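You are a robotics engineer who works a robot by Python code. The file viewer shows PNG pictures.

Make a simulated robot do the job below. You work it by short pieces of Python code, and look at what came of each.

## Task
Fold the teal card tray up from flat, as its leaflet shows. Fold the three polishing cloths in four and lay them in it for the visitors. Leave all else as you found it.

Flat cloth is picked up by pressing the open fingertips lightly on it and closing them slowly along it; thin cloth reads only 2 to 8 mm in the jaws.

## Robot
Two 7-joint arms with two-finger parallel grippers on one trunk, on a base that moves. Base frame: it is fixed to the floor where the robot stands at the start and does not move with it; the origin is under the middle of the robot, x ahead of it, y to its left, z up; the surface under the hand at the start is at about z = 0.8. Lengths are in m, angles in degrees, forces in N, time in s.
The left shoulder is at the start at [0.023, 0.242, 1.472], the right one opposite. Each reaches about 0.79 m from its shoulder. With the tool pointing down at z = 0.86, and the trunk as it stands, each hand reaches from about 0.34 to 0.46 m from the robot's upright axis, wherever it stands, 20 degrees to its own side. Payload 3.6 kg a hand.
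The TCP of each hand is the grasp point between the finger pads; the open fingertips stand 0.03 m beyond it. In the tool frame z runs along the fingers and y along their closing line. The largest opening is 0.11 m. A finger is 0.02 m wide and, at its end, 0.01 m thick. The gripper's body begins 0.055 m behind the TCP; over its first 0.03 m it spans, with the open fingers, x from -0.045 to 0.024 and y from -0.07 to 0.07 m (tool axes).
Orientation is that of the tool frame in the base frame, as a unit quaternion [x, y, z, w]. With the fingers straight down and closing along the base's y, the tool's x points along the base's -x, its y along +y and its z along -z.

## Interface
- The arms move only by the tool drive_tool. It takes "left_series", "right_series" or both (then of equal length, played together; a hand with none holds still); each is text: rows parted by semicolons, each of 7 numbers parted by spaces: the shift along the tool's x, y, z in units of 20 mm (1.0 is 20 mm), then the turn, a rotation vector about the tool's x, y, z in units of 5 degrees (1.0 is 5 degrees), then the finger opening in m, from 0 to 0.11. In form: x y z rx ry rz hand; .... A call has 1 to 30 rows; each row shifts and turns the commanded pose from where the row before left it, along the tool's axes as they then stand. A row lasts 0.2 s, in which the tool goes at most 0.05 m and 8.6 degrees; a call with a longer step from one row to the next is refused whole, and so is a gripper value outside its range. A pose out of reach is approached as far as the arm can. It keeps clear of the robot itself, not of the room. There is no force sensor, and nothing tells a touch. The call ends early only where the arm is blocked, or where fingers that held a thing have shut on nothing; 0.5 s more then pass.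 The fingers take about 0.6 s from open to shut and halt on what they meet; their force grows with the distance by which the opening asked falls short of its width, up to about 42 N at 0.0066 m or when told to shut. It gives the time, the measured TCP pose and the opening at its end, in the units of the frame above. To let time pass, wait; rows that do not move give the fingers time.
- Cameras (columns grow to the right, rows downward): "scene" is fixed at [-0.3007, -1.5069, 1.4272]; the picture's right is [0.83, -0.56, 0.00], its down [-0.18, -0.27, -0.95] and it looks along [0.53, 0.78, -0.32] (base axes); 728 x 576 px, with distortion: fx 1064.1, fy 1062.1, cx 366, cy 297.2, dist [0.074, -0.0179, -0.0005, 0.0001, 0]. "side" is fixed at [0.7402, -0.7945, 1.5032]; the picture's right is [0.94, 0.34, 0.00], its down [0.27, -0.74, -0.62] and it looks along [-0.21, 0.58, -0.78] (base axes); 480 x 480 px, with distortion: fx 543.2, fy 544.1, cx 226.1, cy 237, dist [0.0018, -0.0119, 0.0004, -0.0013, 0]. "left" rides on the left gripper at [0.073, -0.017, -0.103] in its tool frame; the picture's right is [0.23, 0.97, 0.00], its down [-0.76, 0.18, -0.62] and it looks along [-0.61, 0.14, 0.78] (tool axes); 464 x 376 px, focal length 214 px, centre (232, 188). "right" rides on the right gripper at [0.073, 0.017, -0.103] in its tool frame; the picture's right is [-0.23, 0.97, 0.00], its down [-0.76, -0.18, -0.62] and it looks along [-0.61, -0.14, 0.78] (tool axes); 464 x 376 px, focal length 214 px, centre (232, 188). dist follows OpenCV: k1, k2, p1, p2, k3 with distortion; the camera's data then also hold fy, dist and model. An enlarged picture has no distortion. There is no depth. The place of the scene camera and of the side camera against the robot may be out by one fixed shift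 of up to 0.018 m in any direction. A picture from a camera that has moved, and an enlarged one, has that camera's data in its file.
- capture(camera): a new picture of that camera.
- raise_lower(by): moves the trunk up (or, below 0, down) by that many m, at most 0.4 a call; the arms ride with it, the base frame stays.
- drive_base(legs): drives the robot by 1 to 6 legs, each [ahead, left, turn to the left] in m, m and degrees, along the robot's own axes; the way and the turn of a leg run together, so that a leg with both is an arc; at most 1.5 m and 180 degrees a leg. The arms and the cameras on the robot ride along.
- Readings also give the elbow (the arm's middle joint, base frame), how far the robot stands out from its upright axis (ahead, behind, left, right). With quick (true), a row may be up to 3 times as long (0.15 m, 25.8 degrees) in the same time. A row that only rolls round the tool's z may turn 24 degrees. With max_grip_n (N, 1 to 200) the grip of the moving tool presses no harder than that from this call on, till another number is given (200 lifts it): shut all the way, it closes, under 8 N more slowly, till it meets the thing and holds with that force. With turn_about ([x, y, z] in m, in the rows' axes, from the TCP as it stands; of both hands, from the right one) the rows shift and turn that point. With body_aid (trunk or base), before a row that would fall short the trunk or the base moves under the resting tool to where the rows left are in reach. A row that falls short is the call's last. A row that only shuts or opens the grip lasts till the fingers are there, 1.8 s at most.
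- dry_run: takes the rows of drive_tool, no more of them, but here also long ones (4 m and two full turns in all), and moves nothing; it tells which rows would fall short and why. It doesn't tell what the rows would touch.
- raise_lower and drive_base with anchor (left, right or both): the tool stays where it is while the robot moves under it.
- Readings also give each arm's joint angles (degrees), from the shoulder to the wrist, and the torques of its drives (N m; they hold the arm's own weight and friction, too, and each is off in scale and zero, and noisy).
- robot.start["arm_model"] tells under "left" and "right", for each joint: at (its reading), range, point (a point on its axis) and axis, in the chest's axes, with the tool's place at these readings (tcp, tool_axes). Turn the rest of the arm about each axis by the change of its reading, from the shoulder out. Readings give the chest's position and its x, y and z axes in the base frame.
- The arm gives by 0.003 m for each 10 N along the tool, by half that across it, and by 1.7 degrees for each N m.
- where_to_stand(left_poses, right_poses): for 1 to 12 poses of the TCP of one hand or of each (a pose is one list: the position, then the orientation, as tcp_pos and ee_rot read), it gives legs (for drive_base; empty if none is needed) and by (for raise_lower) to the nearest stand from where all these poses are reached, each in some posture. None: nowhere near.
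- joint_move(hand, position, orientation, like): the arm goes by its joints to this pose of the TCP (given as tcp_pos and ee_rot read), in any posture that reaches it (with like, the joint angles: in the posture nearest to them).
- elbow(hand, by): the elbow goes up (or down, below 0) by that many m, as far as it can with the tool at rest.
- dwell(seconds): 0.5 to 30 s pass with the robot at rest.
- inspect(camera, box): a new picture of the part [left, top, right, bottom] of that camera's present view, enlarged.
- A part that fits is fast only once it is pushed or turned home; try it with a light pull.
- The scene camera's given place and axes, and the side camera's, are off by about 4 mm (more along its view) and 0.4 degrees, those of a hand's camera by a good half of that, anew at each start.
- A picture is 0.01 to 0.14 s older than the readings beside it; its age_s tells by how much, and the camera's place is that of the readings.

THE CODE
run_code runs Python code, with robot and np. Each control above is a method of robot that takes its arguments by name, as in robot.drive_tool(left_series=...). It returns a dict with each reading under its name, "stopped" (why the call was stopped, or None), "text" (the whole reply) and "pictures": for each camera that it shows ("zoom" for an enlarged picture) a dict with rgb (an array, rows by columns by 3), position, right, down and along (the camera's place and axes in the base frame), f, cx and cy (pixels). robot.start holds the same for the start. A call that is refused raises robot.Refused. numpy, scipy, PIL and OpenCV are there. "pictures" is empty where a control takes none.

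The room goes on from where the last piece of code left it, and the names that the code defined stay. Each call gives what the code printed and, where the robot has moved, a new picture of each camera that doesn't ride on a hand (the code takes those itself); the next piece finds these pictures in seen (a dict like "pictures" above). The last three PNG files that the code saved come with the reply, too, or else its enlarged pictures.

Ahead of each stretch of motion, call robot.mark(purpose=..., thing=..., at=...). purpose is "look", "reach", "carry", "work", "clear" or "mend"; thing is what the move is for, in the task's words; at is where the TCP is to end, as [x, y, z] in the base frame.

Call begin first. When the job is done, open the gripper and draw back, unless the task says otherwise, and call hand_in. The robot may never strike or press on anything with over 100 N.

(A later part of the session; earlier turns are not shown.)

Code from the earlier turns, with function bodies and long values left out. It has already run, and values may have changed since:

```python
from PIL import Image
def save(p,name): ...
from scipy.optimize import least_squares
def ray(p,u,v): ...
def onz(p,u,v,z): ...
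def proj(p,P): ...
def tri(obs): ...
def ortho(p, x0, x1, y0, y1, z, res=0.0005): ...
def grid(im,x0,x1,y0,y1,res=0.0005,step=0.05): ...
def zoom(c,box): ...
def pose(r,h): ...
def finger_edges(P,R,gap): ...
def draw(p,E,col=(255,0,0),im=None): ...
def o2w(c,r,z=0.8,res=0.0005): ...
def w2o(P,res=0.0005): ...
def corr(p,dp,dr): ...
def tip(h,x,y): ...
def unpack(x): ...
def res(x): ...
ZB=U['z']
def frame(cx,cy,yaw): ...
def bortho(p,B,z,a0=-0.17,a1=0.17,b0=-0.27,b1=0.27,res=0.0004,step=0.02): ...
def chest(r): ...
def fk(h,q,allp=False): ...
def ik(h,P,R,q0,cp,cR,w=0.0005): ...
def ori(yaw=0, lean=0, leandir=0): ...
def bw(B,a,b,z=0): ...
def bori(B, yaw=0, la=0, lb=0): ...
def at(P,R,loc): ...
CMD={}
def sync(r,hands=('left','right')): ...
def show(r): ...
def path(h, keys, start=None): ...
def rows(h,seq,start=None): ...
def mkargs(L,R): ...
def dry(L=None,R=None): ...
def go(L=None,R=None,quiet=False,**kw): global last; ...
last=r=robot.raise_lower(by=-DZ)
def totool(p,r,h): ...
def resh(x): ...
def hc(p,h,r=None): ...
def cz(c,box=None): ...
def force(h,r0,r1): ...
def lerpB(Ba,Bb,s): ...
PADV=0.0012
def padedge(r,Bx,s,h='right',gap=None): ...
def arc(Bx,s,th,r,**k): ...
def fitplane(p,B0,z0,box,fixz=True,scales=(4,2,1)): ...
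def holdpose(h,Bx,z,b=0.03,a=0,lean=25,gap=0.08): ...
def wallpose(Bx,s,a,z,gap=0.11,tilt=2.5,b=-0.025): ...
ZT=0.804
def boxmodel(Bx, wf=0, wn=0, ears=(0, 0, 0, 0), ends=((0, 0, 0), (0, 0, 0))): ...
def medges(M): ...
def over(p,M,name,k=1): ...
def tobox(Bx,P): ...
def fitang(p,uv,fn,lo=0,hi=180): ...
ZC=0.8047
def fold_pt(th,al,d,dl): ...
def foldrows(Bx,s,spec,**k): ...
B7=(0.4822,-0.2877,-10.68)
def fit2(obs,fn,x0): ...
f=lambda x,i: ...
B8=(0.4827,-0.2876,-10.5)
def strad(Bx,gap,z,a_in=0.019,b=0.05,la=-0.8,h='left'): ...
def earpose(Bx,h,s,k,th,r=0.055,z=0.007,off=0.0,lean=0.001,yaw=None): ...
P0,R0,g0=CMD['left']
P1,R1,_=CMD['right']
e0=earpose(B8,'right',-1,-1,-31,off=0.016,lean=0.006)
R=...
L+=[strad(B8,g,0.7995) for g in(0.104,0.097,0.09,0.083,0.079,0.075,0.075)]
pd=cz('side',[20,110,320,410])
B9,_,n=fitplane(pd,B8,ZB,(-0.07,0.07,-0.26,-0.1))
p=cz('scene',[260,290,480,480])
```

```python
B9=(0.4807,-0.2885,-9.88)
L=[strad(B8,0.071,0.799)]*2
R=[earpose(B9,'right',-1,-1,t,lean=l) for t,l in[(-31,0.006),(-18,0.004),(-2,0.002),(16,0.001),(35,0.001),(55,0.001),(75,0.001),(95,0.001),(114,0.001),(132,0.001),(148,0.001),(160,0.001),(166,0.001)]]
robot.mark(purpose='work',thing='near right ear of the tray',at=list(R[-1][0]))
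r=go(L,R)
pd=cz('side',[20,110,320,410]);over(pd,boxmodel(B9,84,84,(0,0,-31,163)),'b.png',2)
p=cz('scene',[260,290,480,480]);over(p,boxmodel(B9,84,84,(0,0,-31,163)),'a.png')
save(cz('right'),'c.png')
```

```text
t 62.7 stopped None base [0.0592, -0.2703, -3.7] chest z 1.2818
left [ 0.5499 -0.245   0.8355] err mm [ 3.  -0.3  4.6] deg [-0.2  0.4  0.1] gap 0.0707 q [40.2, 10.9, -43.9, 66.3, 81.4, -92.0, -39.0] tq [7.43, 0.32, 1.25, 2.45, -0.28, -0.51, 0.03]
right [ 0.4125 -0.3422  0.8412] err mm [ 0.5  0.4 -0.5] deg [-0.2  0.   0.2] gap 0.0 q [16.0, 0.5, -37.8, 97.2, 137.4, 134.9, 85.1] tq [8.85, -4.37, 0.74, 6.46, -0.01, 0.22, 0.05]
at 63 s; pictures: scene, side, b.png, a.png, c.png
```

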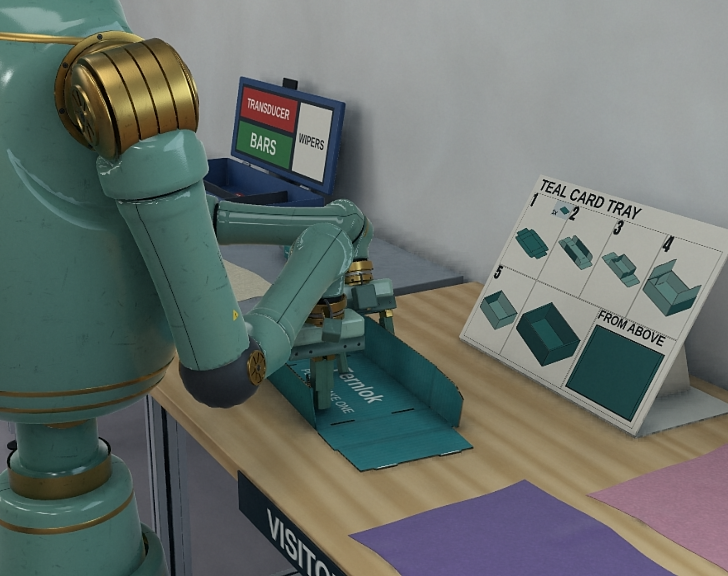

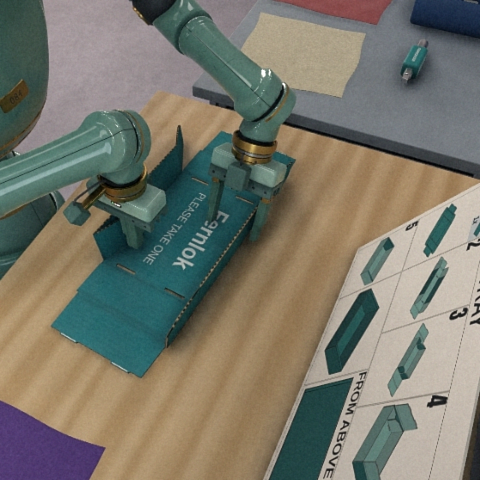

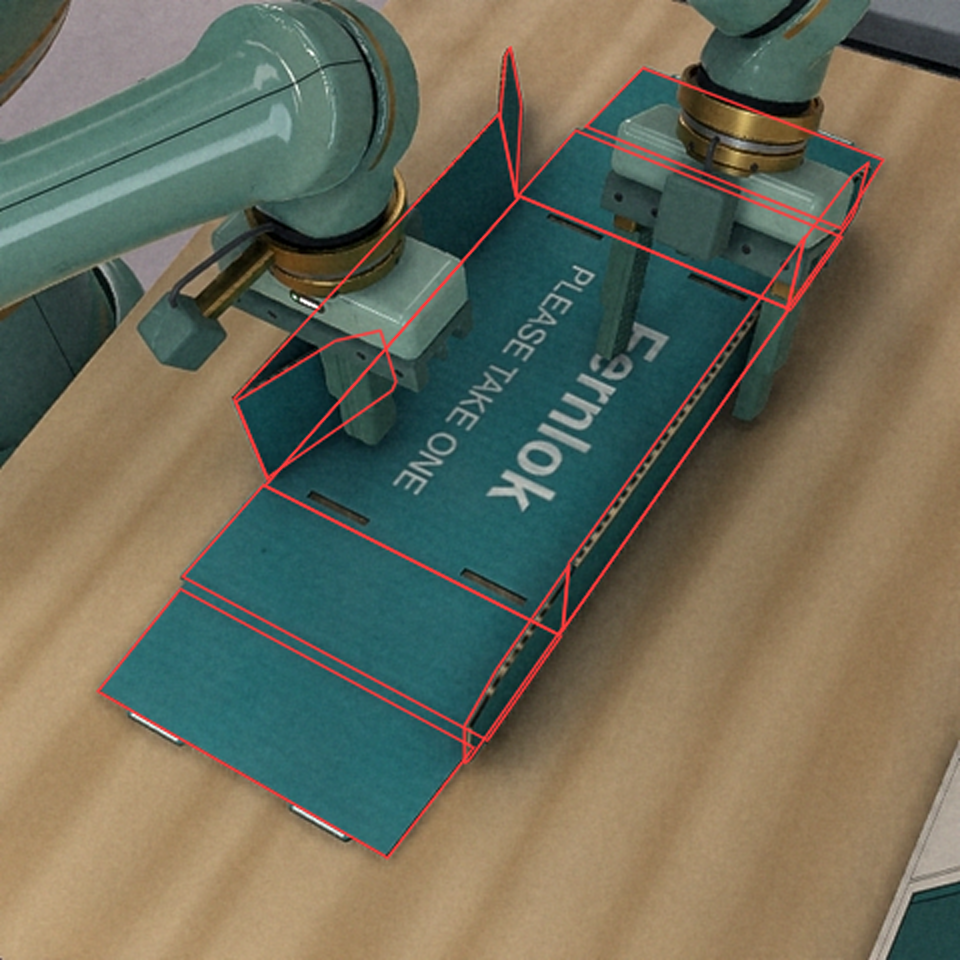

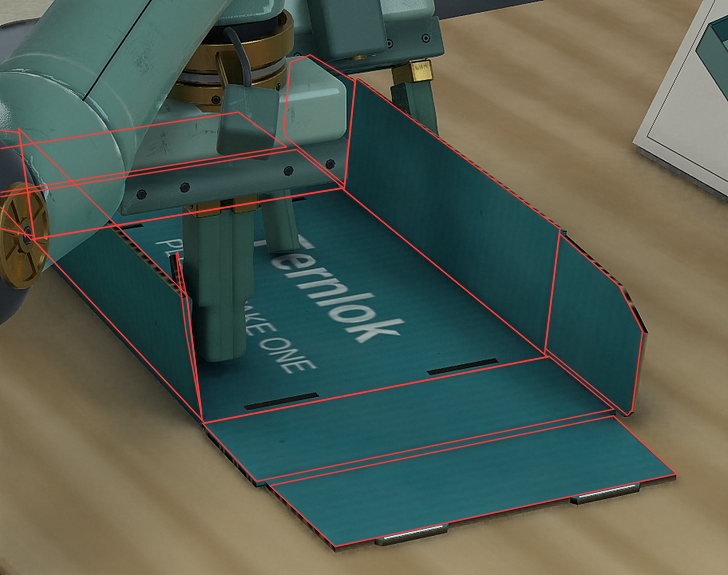

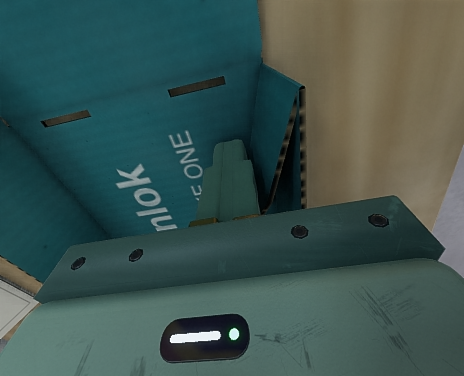

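```python
R=[earpose(B9,'right',-1,-1,t,r=rr) for t,rr in[(156,0.056),(136,0.058),(112,0.06),(88,0.064),(68,0.072),(58,0.08)]]
robot.mark(purpose='clear',thing='near right ear of the tray',at=list(R[-1][0]))
r=go(R=R)
p=cz('scene',[260,290,480,480]);over(p,boxmodel(B9,84,84,(0,0,-31,85)),'a.png')
pr=cz('right');over(pr,boxmodel(B9,84,84,(0,0,-31,85)),'c.png',2)
```

```text
t 64.3 stopped None base [0.0592, -0.2703, -3.7] chest z 1.2819
left [ 0.5498 -0.2449  0.8355] err mm [ 2.9 -0.2  4.6] deg [-0.2  0.4  0.1] gap 0.0707 q [40.2, 10.9, -43.9, 66.2, 81.5, -92.0, -39.0] tq [7.84, -0.13, 1.05, 1.99, -0.27, -0.6, 0.01]
right [ 0.4229 -0.453   0.8419] err mm [ 0.1 -0.3  0.2] deg [-0.1 -0.1  0.2] gap 0.0 q [13.7, 12.5, -27.4, 103.5, 146.2, 133.8, 76.8] tq [8.87, -0.43, 1.62, 5.9, -0.18, 0.17, 0.1]
at 64 s; pictures: scene, side, a.png, c.png
```

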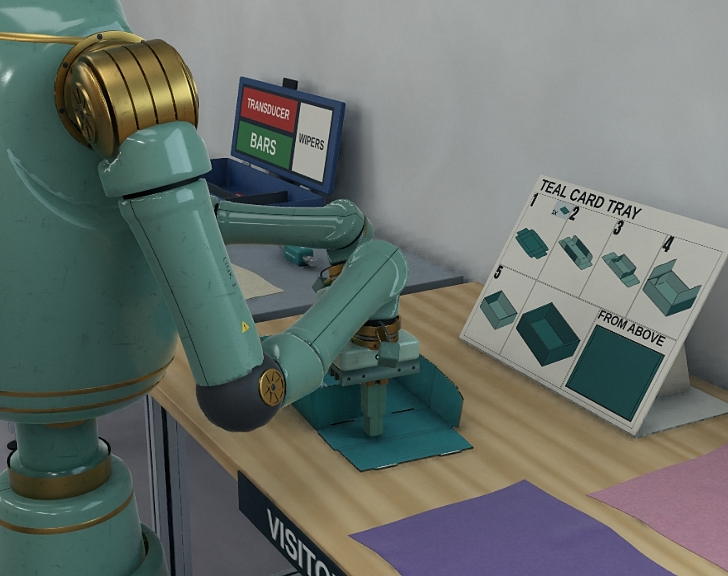

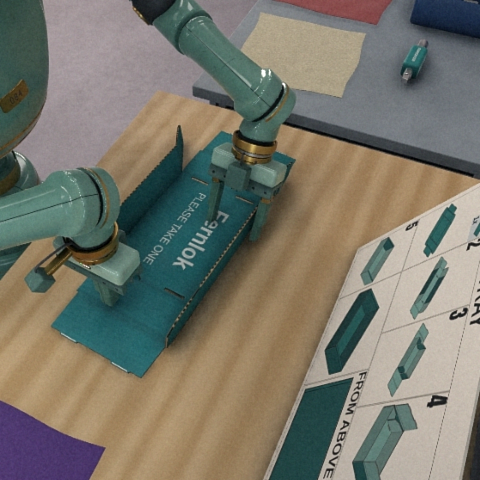

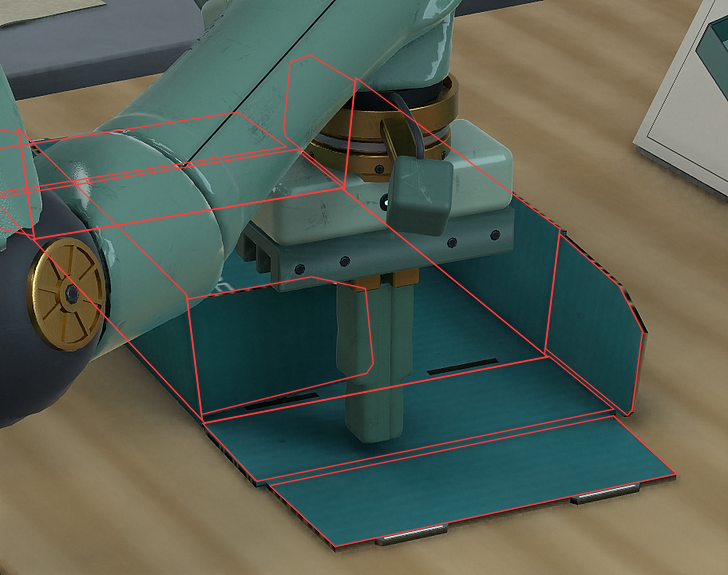

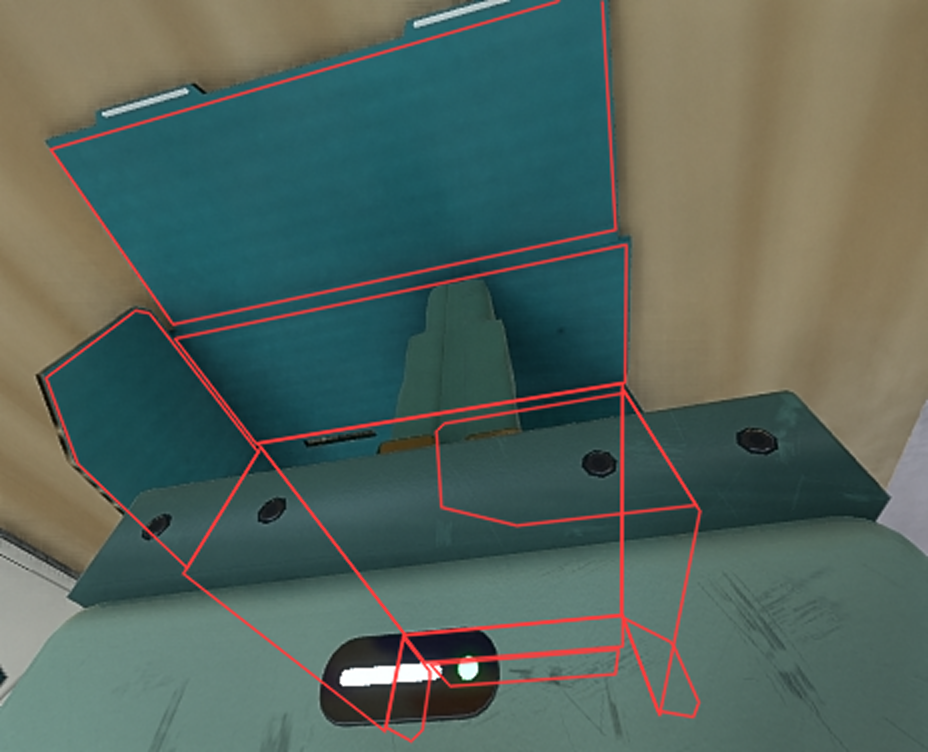

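```python
def tippose(Bx,h,a,b,z,yaw=None,gap=0.0,la=0,lb=0):
    R=bori(Bx,(90 if h=='right' else -90) if yaw is None else yaw,la,lb); return at(bw(Bx,a,b,ZC+z),R,[0,0,0.03]),R,gap
R=[tippose(B9,'right',a,b,0.007) for a,b in[(-0.005,-0.185),(0.03,-0.205),(0.068,-0.218),(0.1,-0.219),(0.117,-0.205),(0.119,-0.184),(0.116,-0.17)]]
robot.mark(purpose='reach',thing='far right ear of the tray',at=list(R[-1][0]))
r=go(R=R)
p=cz('scene',[260,290,480,480]);over(p,boxmodel(B9,84,84,(0,0,-31,90)),'a.png')
pd=cz('side',[20,110,320,410]);over(pd,boxmodel(B9,84,84,(0,0,-31,90)),'b.png',2)
```

```text
t 66.1 stopped None base [0.0591, -0.2703, -3.7] chest z 1.2813
left [ 0.5498 -0.2449  0.8355] err mm [ 2.9 -0.2  4.6] deg [-0.2  0.4  0.2] gap 0.0708 q [40.2, 11.0, -43.9, 66.4, 81.5, -92.1, -38.8] tq [7.76, 0.06, 1.32, 2.45, -0.24, -0.44, -0.09]
right [ 0.5662 -0.4758  0.8418] err mm [0.4 0.1 0.1] deg [-0.2  0.   0.2] gap 0.0 q [35.1, -4.4, -6.9, 65.7, 139.1, 119.3, 63.8] tq [13.62, -1.99, -0.11, 6.69, -0.06, -0.02, 0.11]
at 66 s; pictures: scene, side, a.png, b.png
```

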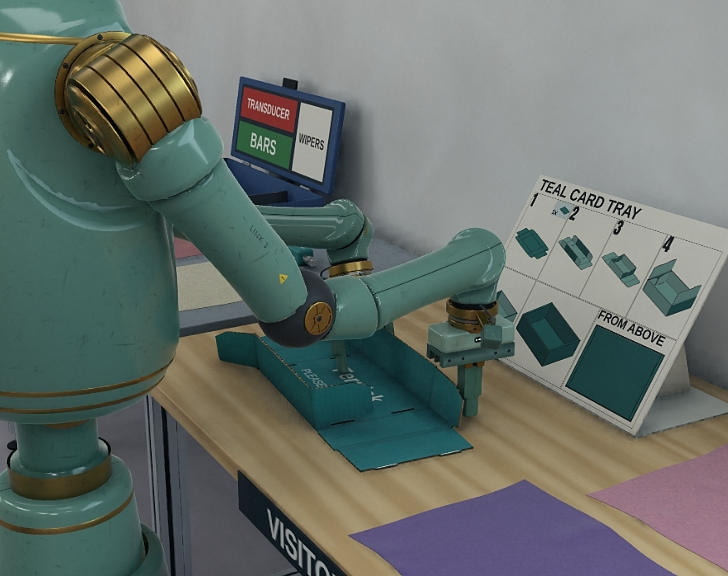

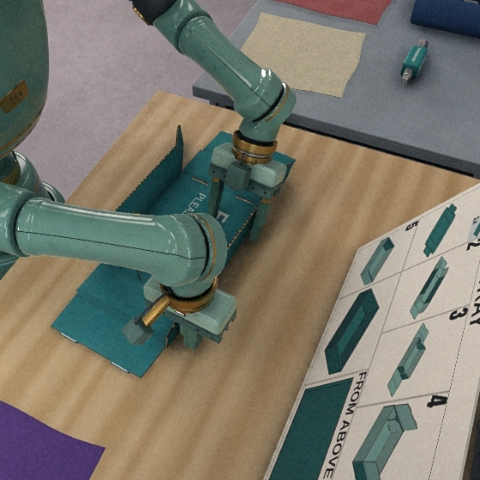

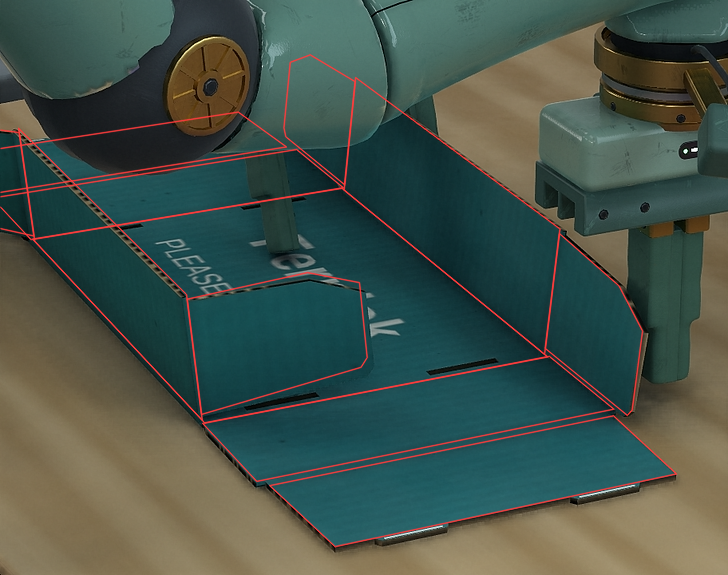

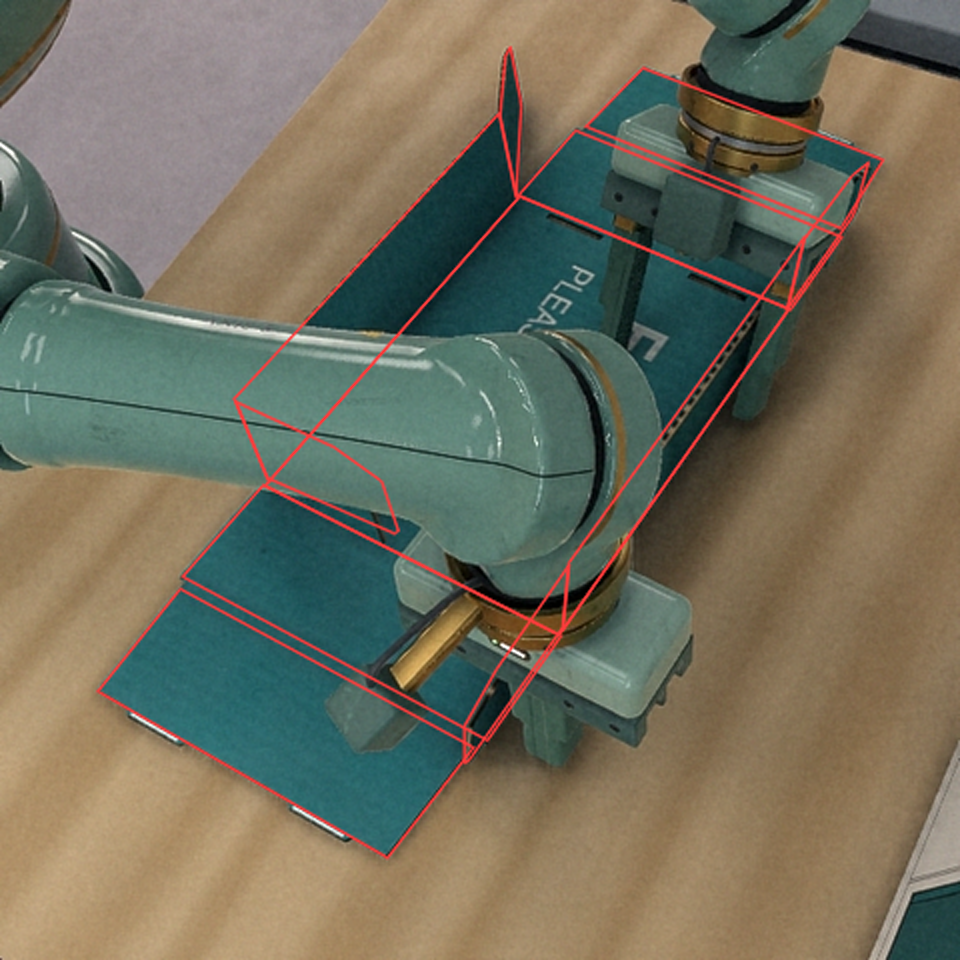

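```python
R=[earpose(B9,'right',1,-1,t,lean=l) for t,l in[(0,0.007),(14,0.004),(32,0.002),(52,0.001),(73,0.001),(94,0.001),(114,0.001),(132,0.001),(148,0.001),(160,0.001),(167,0.001),(167,0.001)]]
robot.mark(purpose='work',thing='far right ear of the tray',at=list(R[-1][0]))
r=go(R=R,quiet=True)
over(cz('right'),boxmodel(B9,83,84,(0,163,-31,87)),'c.png',2)
def flappose(Bx,h,b,z,gap,tilt,a=0.012,ref='O',yaw=180):
    # hand with jaws along b; k=-1 right end, +1 left end. ref: 'O' pad edge of outer finger, 'I' back edge of inner finger, 'Ip' its pad edge, 'C' middle
    k=1 if h=='left' else -1
    R=bori(Bx,yaw,0,k*tilt); yo=np.sign(R.apply([0,1,0])@frame(*Bx)[2])*k   # tool y sign of the outer finger
    y={'O':yo*(gap/2+PADV),'I':-yo*(gap/2+PADV+0.01),'Ip':-yo*(gap/2+PADV),'C':0}[ref]
    return at(bw(Bx,a,k*b,ZC+z),R,[0,y,0.03]),R,gap
R=[earpose(B9,'right',1,-1,t,r=rr) for t,rr in[(156,0.056),(136,0.058),(112,0.06),(88,0.062),(66,0.068)]]
k1=flappose(B9,'right',0.257,0.007,0.07,4.5)
ka=tippose(B9,'right',0.025,-0.2,0.012,yaw=115,gap=0.015)
R+=path('right',[(3,)+ka,(7,k1[0]+[0,0,0.003],bori(B9,173,0,-4),0.07),(1,)+k1],start=R[-1])
dry(R=R)
T=[flappose(B9,'right',b,z,g,t,ref=rf) for b,z,g,t,rf in[(0.22,0.07,0.07,5,'O'),(0.25,0.01,0.0,15,'I'),(0.19,0.09,0.03,15,'I'),(0.12,0.115,0.06,0,'I'),(0.06,0.08,0.08,0,'I'),(0.07,0.03,0.08,0,'I'),(0.115,0.02,0.01,0,'C')]]
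dry(R=R+T)
```

```text
every row is in reach
every row is in reach
at 69 s; pictures: scene, side, c.png
```

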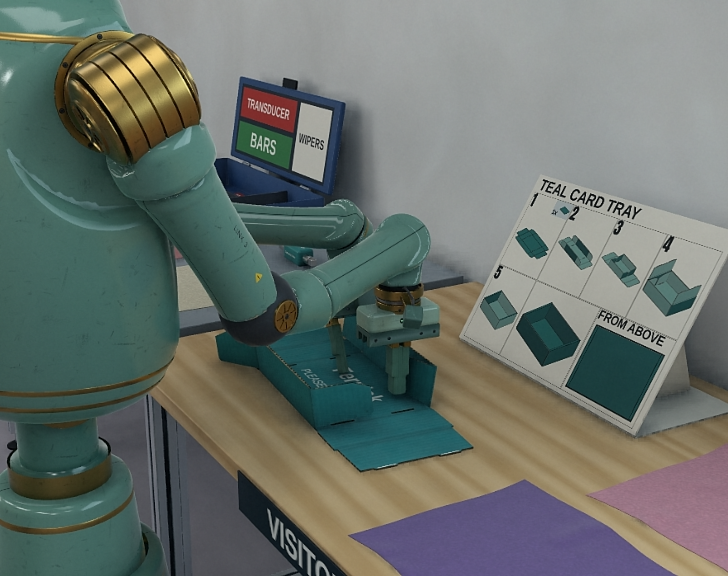

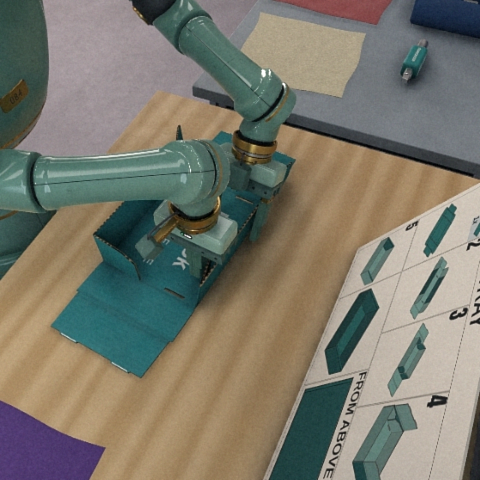

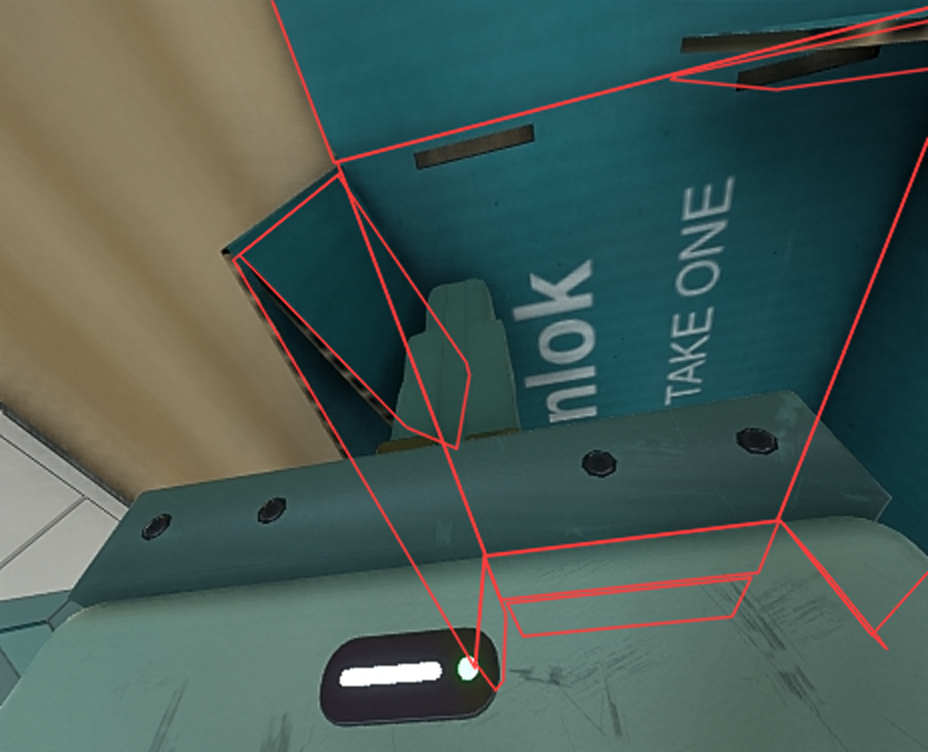

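```python
robot.mark(purpose='reach',thing='right end wall of the tray',at=list(R[-1][0]))
L=[CMD['left']]*12+[strad(B8,0.071,z,la=-1.2) for z in(0.798,0.797,0.796,0.796)]
r=go(L,R);r0f=r
pd=cz('side',[20,110,320,410]);
p=cz('scene',[260,290,480,480]);over(p,boxmodel(B9,83,84,(0,87,-31,87)),'a.png')
pr=cz('right');over(pr,boxmodel(B9,83,84,(0,87,-31,87)),'c.png',2)
Image.fromarray(bortho(pr,B9,ZC,-0.12,0.12,-0.3,-0.05,0.0003,0.01)).save('b.png')
```

```text
t 72.3 stopped None base [0.0592, -0.2703, -3.7] chest z 1.2823
left [ 0.5497 -0.2449  0.8353] err mm [ 3.  -0.3  7.2] deg [-0.1  1.  -0. ] gap 0.0708 q [40.3, 10.8, -43.8, 65.8, 81.6, -91.9, -39.2] tq [5.61, 0.39, 0.05, 0.74, -0.79, -0.64, -0.19]
right [ 0.4538 -0.5104  0.8448] err mm [-0.4  0.1  0.4] deg [-0.3 -0.2  0.2] gap 0.0698 q [13.8, 8.8, -10.6, 98.8, 146.4, 132.3, -29.1] tq [8.72, 0.69, 1.1, 6.47, -0.09, 0.17, 0.11]
at 72 s; pictures: scene, side, a.png, c.png, b.png
```

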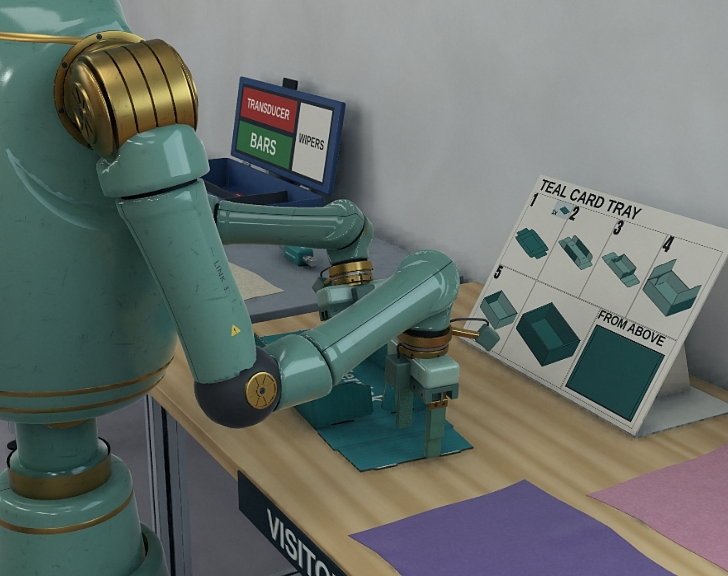

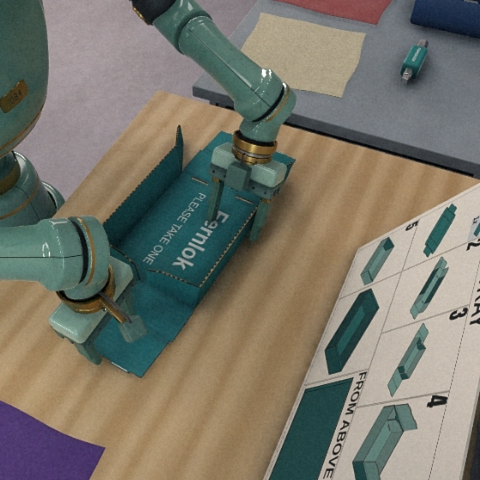

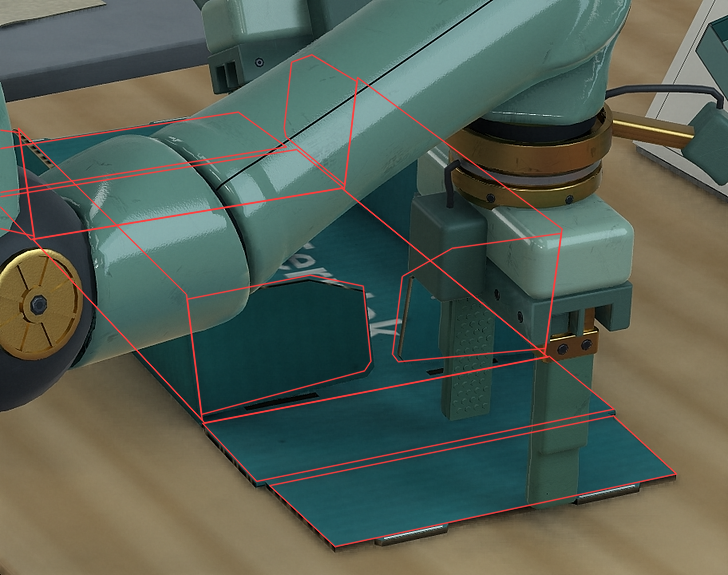

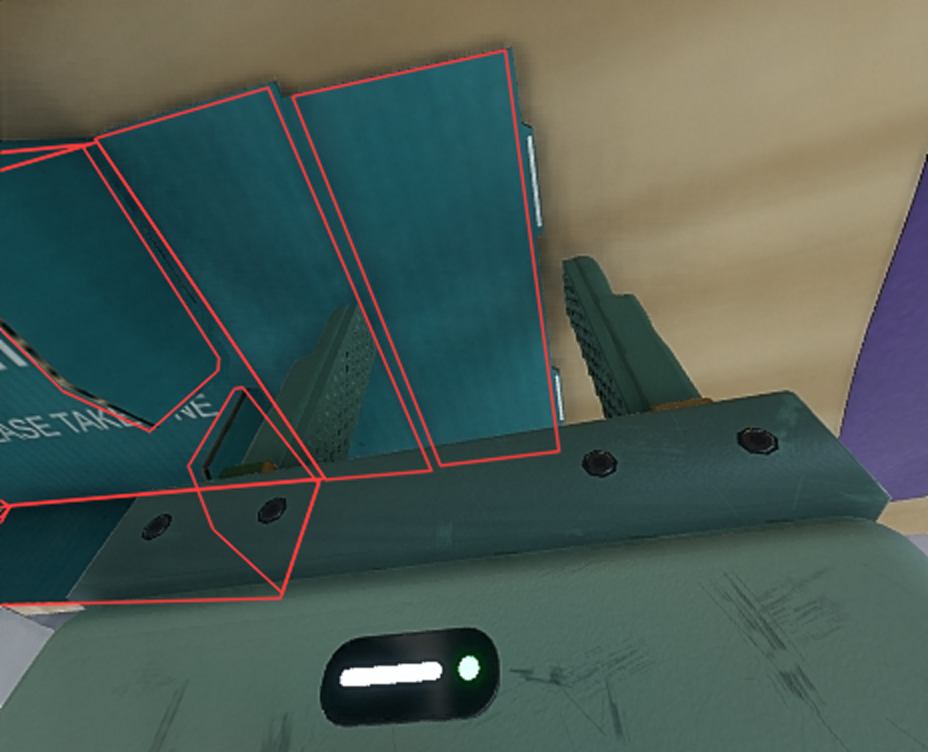

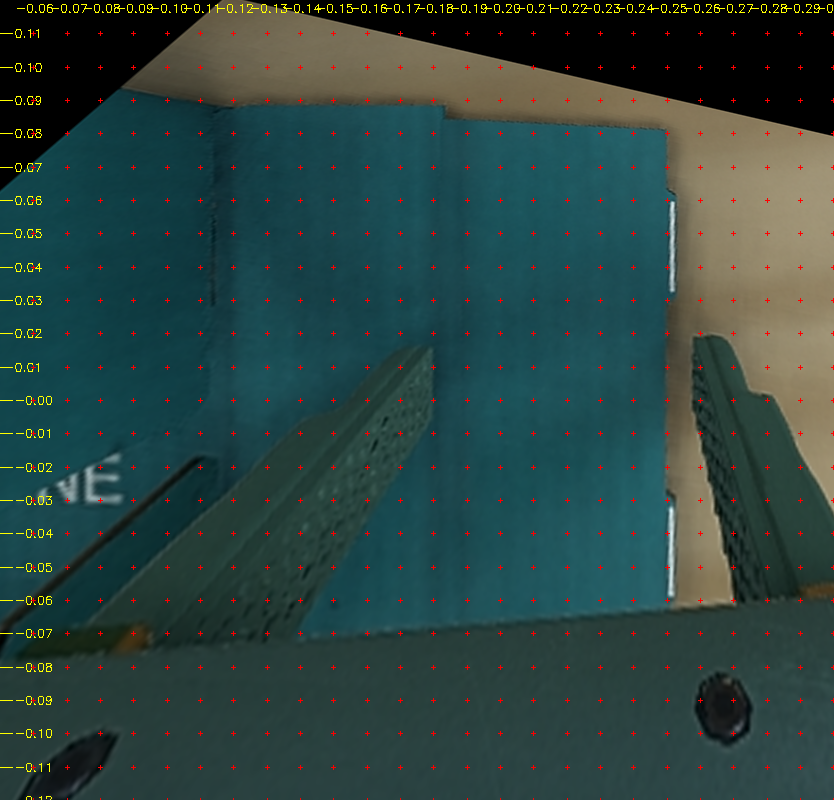

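```python
def fedge(r,Bx,h,ref='O'):
    k=1 if h=='left' else -1;P,R=pose(r,h);g=r[h+'_finger_gap'];yo=np.sign(R.apply([0,1,0])@frame(*Bx)[2])*k
    y={'O':yo*(g/2+PADV),'I':-yo*(g/2+PADV+0.01),'Ip':-yo*(g/2+PADV),'C':0}[ref]
    q=tobox(Bx,P+R.apply([0,y,0.03]));return np.array([q[0],k*q[1],q[2]+ZT-ZC])
def farc(Bx,h,ps,r,gap=0.07,tilt=4.6,hb=0.1185,**k):
    t=np.radians(ps);return flappose(Bx,h,hb+r*np.cos(t),-0.0012+r*np.sin(t),gap,tilt,**k)
R=[flappose(B9,'right',b,z,0.07,t) for b,z,t in[(0.255,0.0,4.0),(0.2535,-0.0045,4.0),(0.249,-0.006,4.2),(0.245,-0.006,4.5)]]
R+=[farc(B9,'right',p_,rr) for p_,rr in[(-1,0.1262),(2,0.126),(6,0.1255),(10,0.125)]]
robot.mark(purpose='work',thing='right end wall of the tray',at=list(farc(B9,'right',40,0.12)[0]))
r=go(R=R)
print(fedge(r,B9,'right'),force('right',r0f,r))
p=cz('scene',[310,370,490,490]);save(p,'a.png')
save(cz('right',[220,90,340,190]),'b.png')
```

```text
t 74.3 stopped None base [0.0591, -0.2703, -3.7] chest z 1.2821
left [ 0.5496 -0.2445  0.8354] err mm [2.9 0.1 7.3] deg [-0.1  1.  -0. ] gap 0.0709 q [40.3, 10.9, -43.8, 65.8, 81.6, -92.0, -39.2] tq [5.78, -0.79, -0.06, 1.21, -0.6, -0.47, -0.09]
right [ 0.4558 -0.4987  0.8579] err mm [-1.  -3.3 -0.1] deg [-0.8  0.  -0.1] gap 0.0707 q [15.3, 9.0, -13.2, 100.2, 144.0, 136.5, -28.6] tq [10.28, -3.67, -0.34, 6.9, 1.58, 0.52, -0.03]
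[0.0115 0.2458 0.0208] [ 4.9  8.9 -2.1]
at 74 s; pictures: scene, side, a.png, b.png
```

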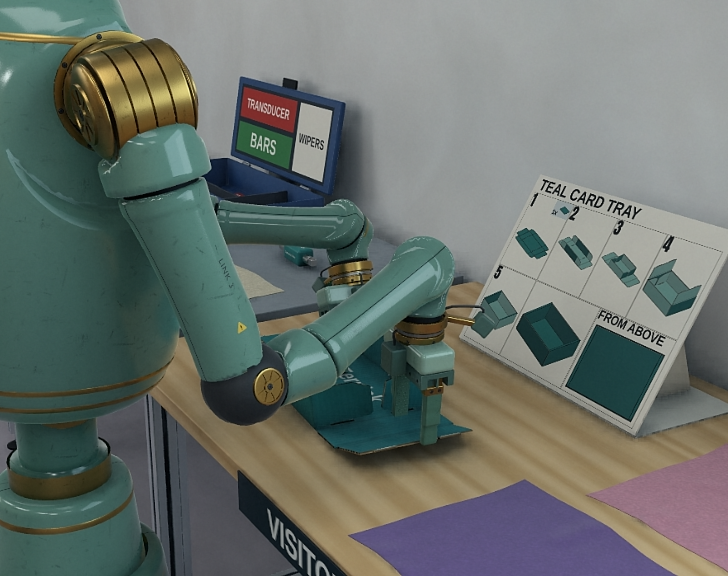

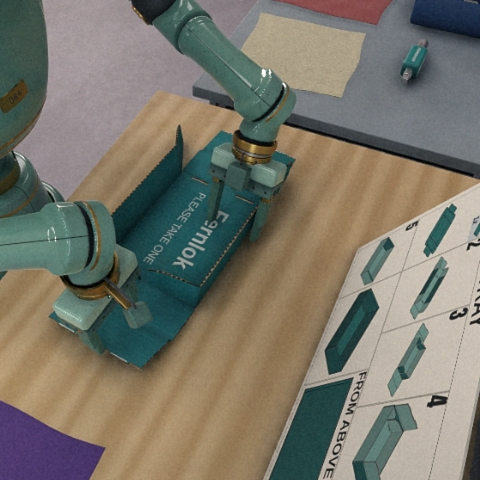

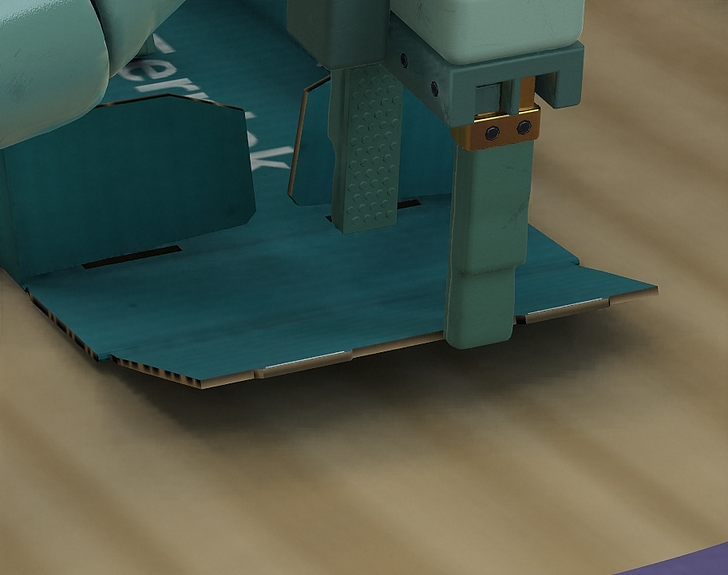

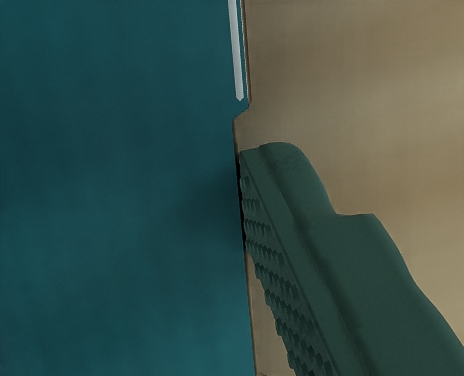

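```python
R=[farc(B9,'right',p_,rr) for p_,rr in[(15,0.1238),(22,0.123),(30,0.1225),(38,0.122),(45,0.1215)]]
r=go(R=R)
print(fedge(r,B9,'right'),force('right',r0f,r))
p=cz('scene',[290,330,490,490]);over(p,boxmodel(B9,83,84,(0,87,-31,87),((0,0,0),(30,15,15))),'a.png')
save(cz('right',[220,90,340,190]),'b.png')
```

```text
t 75.6 stopped None base [0.0592, -0.2703, -3.7] chest z 1.2822
left [ 0.5496 -0.2445  0.8355] err mm [2.9 0.1 7.4] deg [-0.2  1.  -0.1] gap 0.0709 q [40.3, 10.8, -43.8, 65.8, 81.7, -92.0, -39.2] tq [5.78, 0.23, 0.14, 0.84, -0.69, -0.45, -0.17]
right [ 0.4627 -0.4587  0.9226] err mm [-0.5  0.1  0.4] deg [-0.  -0.2  0.2] gap 0.0698 q [23.6, 13.1, -23.6, 106.5, 140.5, 154.1, -27.6] tq [10.31, 0.16, 2.9, 5.55, 0.03, 0.02, 0.01]
[0.0117 0.2043 0.0851] [ 2.5  1.2 -0.8]
at 76 s; pictures: scene, side, a.png, b.png
```

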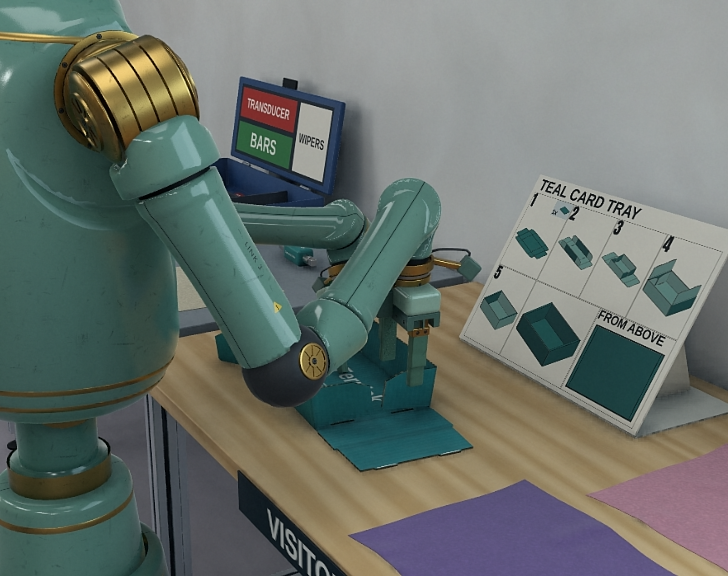

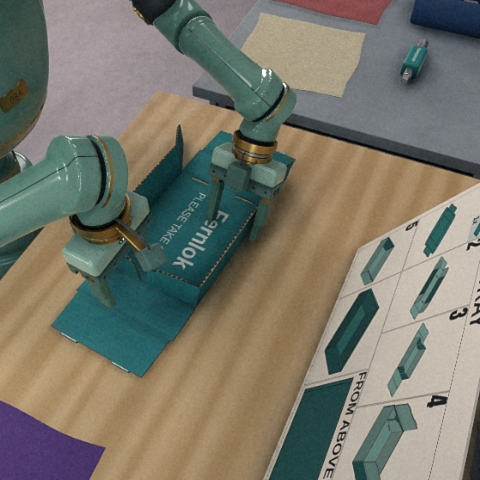

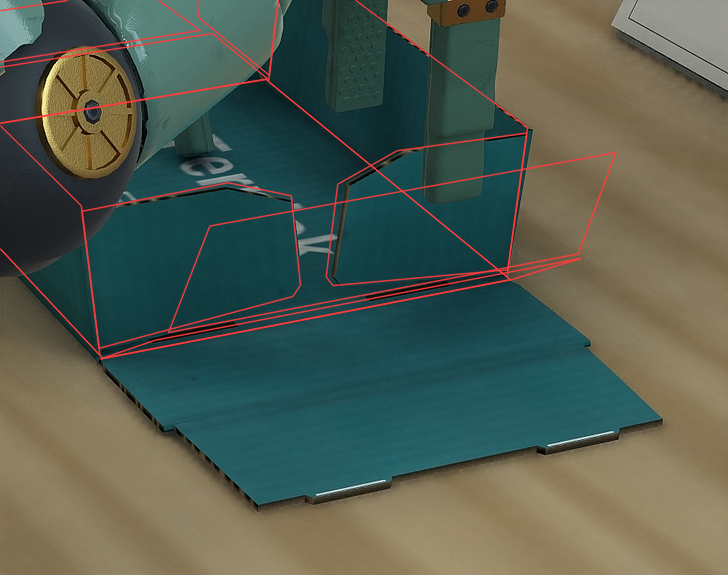

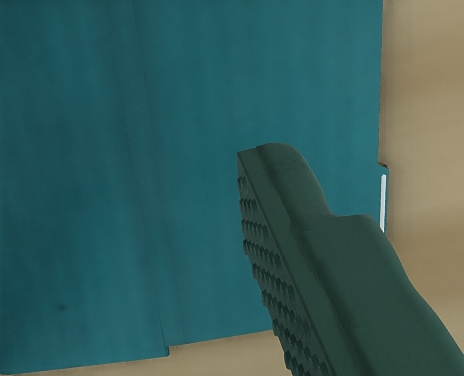

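```python
pd=cz('side',[20,110,320,410]);B10,_,n=fitplane(pd,B9,ZB,(-0.06,0.06,-0.07,0.02));print(B10,n)
pr=cz('right');Image.fromarray(bortho(pr,B9,ZC,-0.12,0.12,-0.3,-0.05,0.0003,0.01)).save('b.png')
print(fitplane(cz('scene',[290,380,490,490]),B9,ZB,(-0.1,0.1,-0.26,-0.15)))
```

```text
(0.4796, -0.2874, -9.65) 0.871
((0.4798, -0.2883, -9.73), 0.8047, 0.569)
at 76 s; pictures: b.png
```

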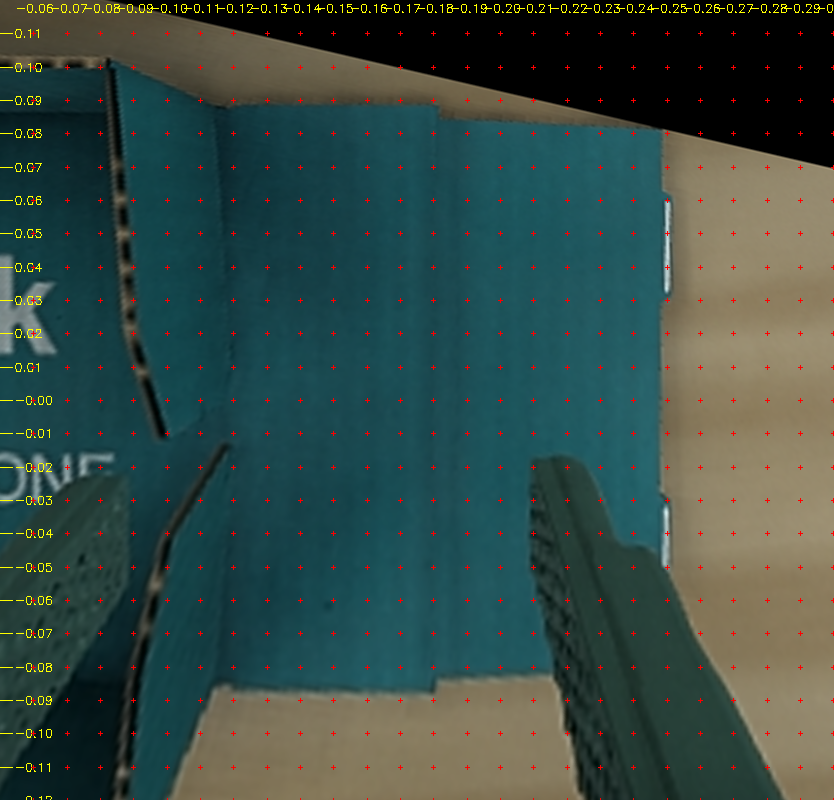

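```python
R=path('right',[(3,)+flappose(B9,'right',0.248,0.03,0.07,4.2),(2,)+flappose(B9,'right',0.2545,0.003,0.07,4.2)])
R+=[flappose(B9,'right',b,z,0.07,t) for b,z,t in[(0.2525,-0.0045,4.0),(0.248,-0.006,4.3),(0.2435,-0.006,4.8)]]
R+=[farc(B9,'right',p_,rr,hb=0.1835,tilt=5) for p_,rr in[(-2,0.0596),(4,0.0593),(12,0.059),(21,0.0586),(30,0.0584)]]
robot.mark(purpose='mend',thing='right end wall of the tray',at=list(farc(B9,'right',72,0.058,hb=0.1835)[0]))
r=go(R=R)
print(fedge(r,B9,'right'),force('right',r0f,r))
p=cz('scene',[310,370,490,490]);save(p,'a.png')
save(cz('right',[240,110,320,170]),'b.png')
```

```text
t 78.6 stopped None base [0.0591, -0.2703, -3.7] chest z 1.2817
left [ 0.5495 -0.2441  0.8355] err mm [2.8 0.5 7.4] deg [-0.1  1.  -0.2] gap 0.0709 q [40.3, 10.9, -43.8, 65.9, 81.7, -92.2, -39.1] tq [5.93, -1.95, -0.25, 1.18, -0.31, -0.21, -0.08]
right [ 0.4571 -0.4928  0.8664] err mm [-1.  -4.6  0.7] deg [-1.5  0.1 -0.3] gap 0.071 q [16.2, 8.9, -14.4, 101.1, 141.9, 139.4, -29.1] tq [10.57, -5.23, -1.34, 6.38, 2.05, 0.73, 0.03]
[0.0117 0.2401 0.0295] [ 6.7 12.3 -4.6]
at 79 s; pictures: scene, side, a.png, b.png
```

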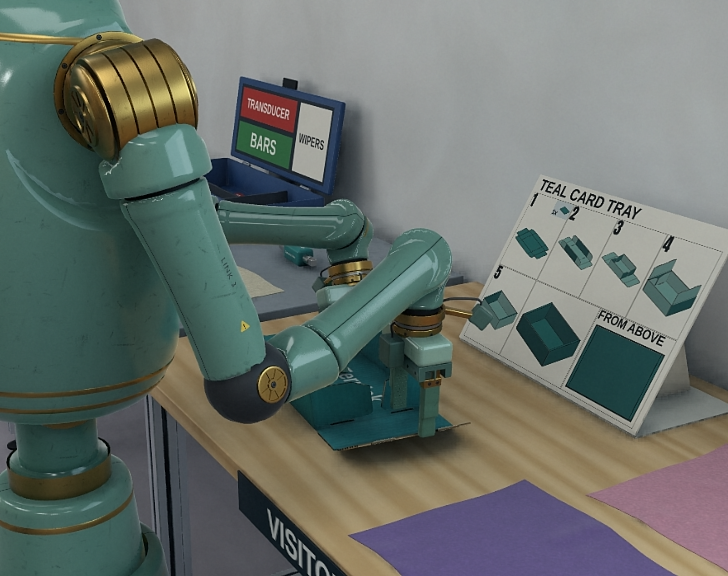

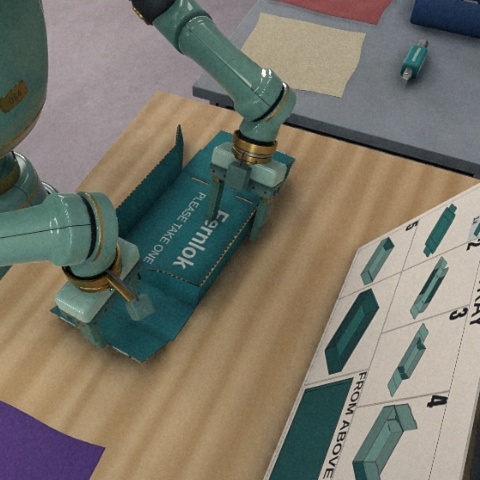

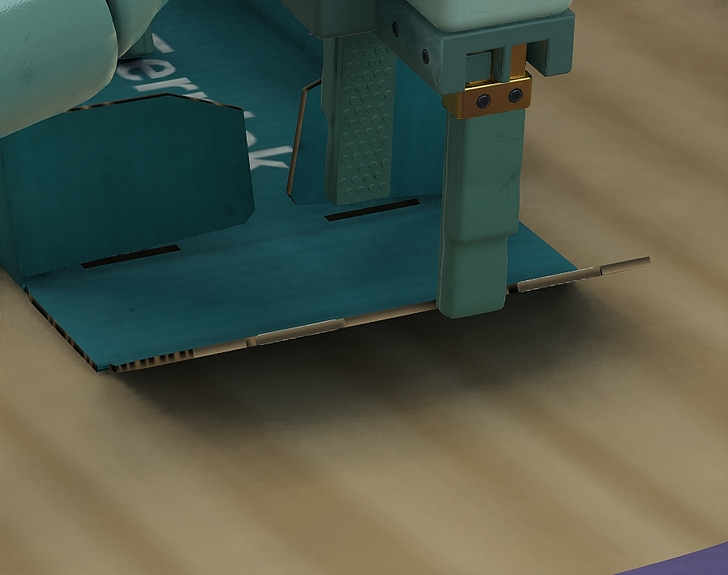

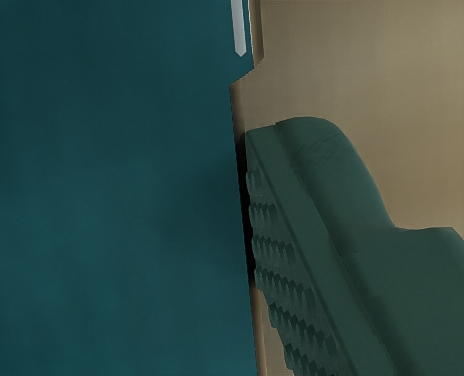

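```python
R=[farc(B9,'right',p_,rr,hb=0.1835,tilt=t) for p_,rr,t in[(38,0.058,5.5),(48,0.0575,6.5),(58,0.057,8),(68,0.0565,9.5),(76,0.056,10.5)]]
robot.mark(purpose='work',thing='right end wall of the tray',at=list(R[-1][0]))
r=go(R=R)
print(fedge(r,B9,'right'),force('right',r0f,r))
p=cz('scene',[310,350,490,490]);over(p,boxmodel(B9,83,84,(0,87,-31,87),((0,0,0),(0,36,36))),'a.png')
save(cz('right',[240,110,320,170]),'b.png')
```

```text
t 80.1 stopped None base [0.0592, -0.2703, -3.7] chest z 1.2817
left [ 0.5493 -0.244   0.8356] err mm [2.6 0.6 7.5] deg [-0.   0.9 -0.1] gap 0.0707 q [40.4, 10.9, -43.9, 65.8, 81.6, -92.1, -39.2] tq [5.62, -1.4, -0.24, 1.07, -0.34, -0.45, -0.11]
right [ 0.4638 -0.4564  0.8987] err mm [-0.1 -1.4  4.8] deg [-1.2  0.  -0.4] gap 0.0701 q [18.7, 7.2, -15.6, 104.0, 143.0, 144.9, -28.7] tq [6.3, -2.24, -0.04, 2.82, 0.83, 0.28, 0.03]
[0.0121 0.1992 0.0585] [  5.2   8.2 -14.2]
at 80 s; pictures: scene, side, a.png, b.png
```

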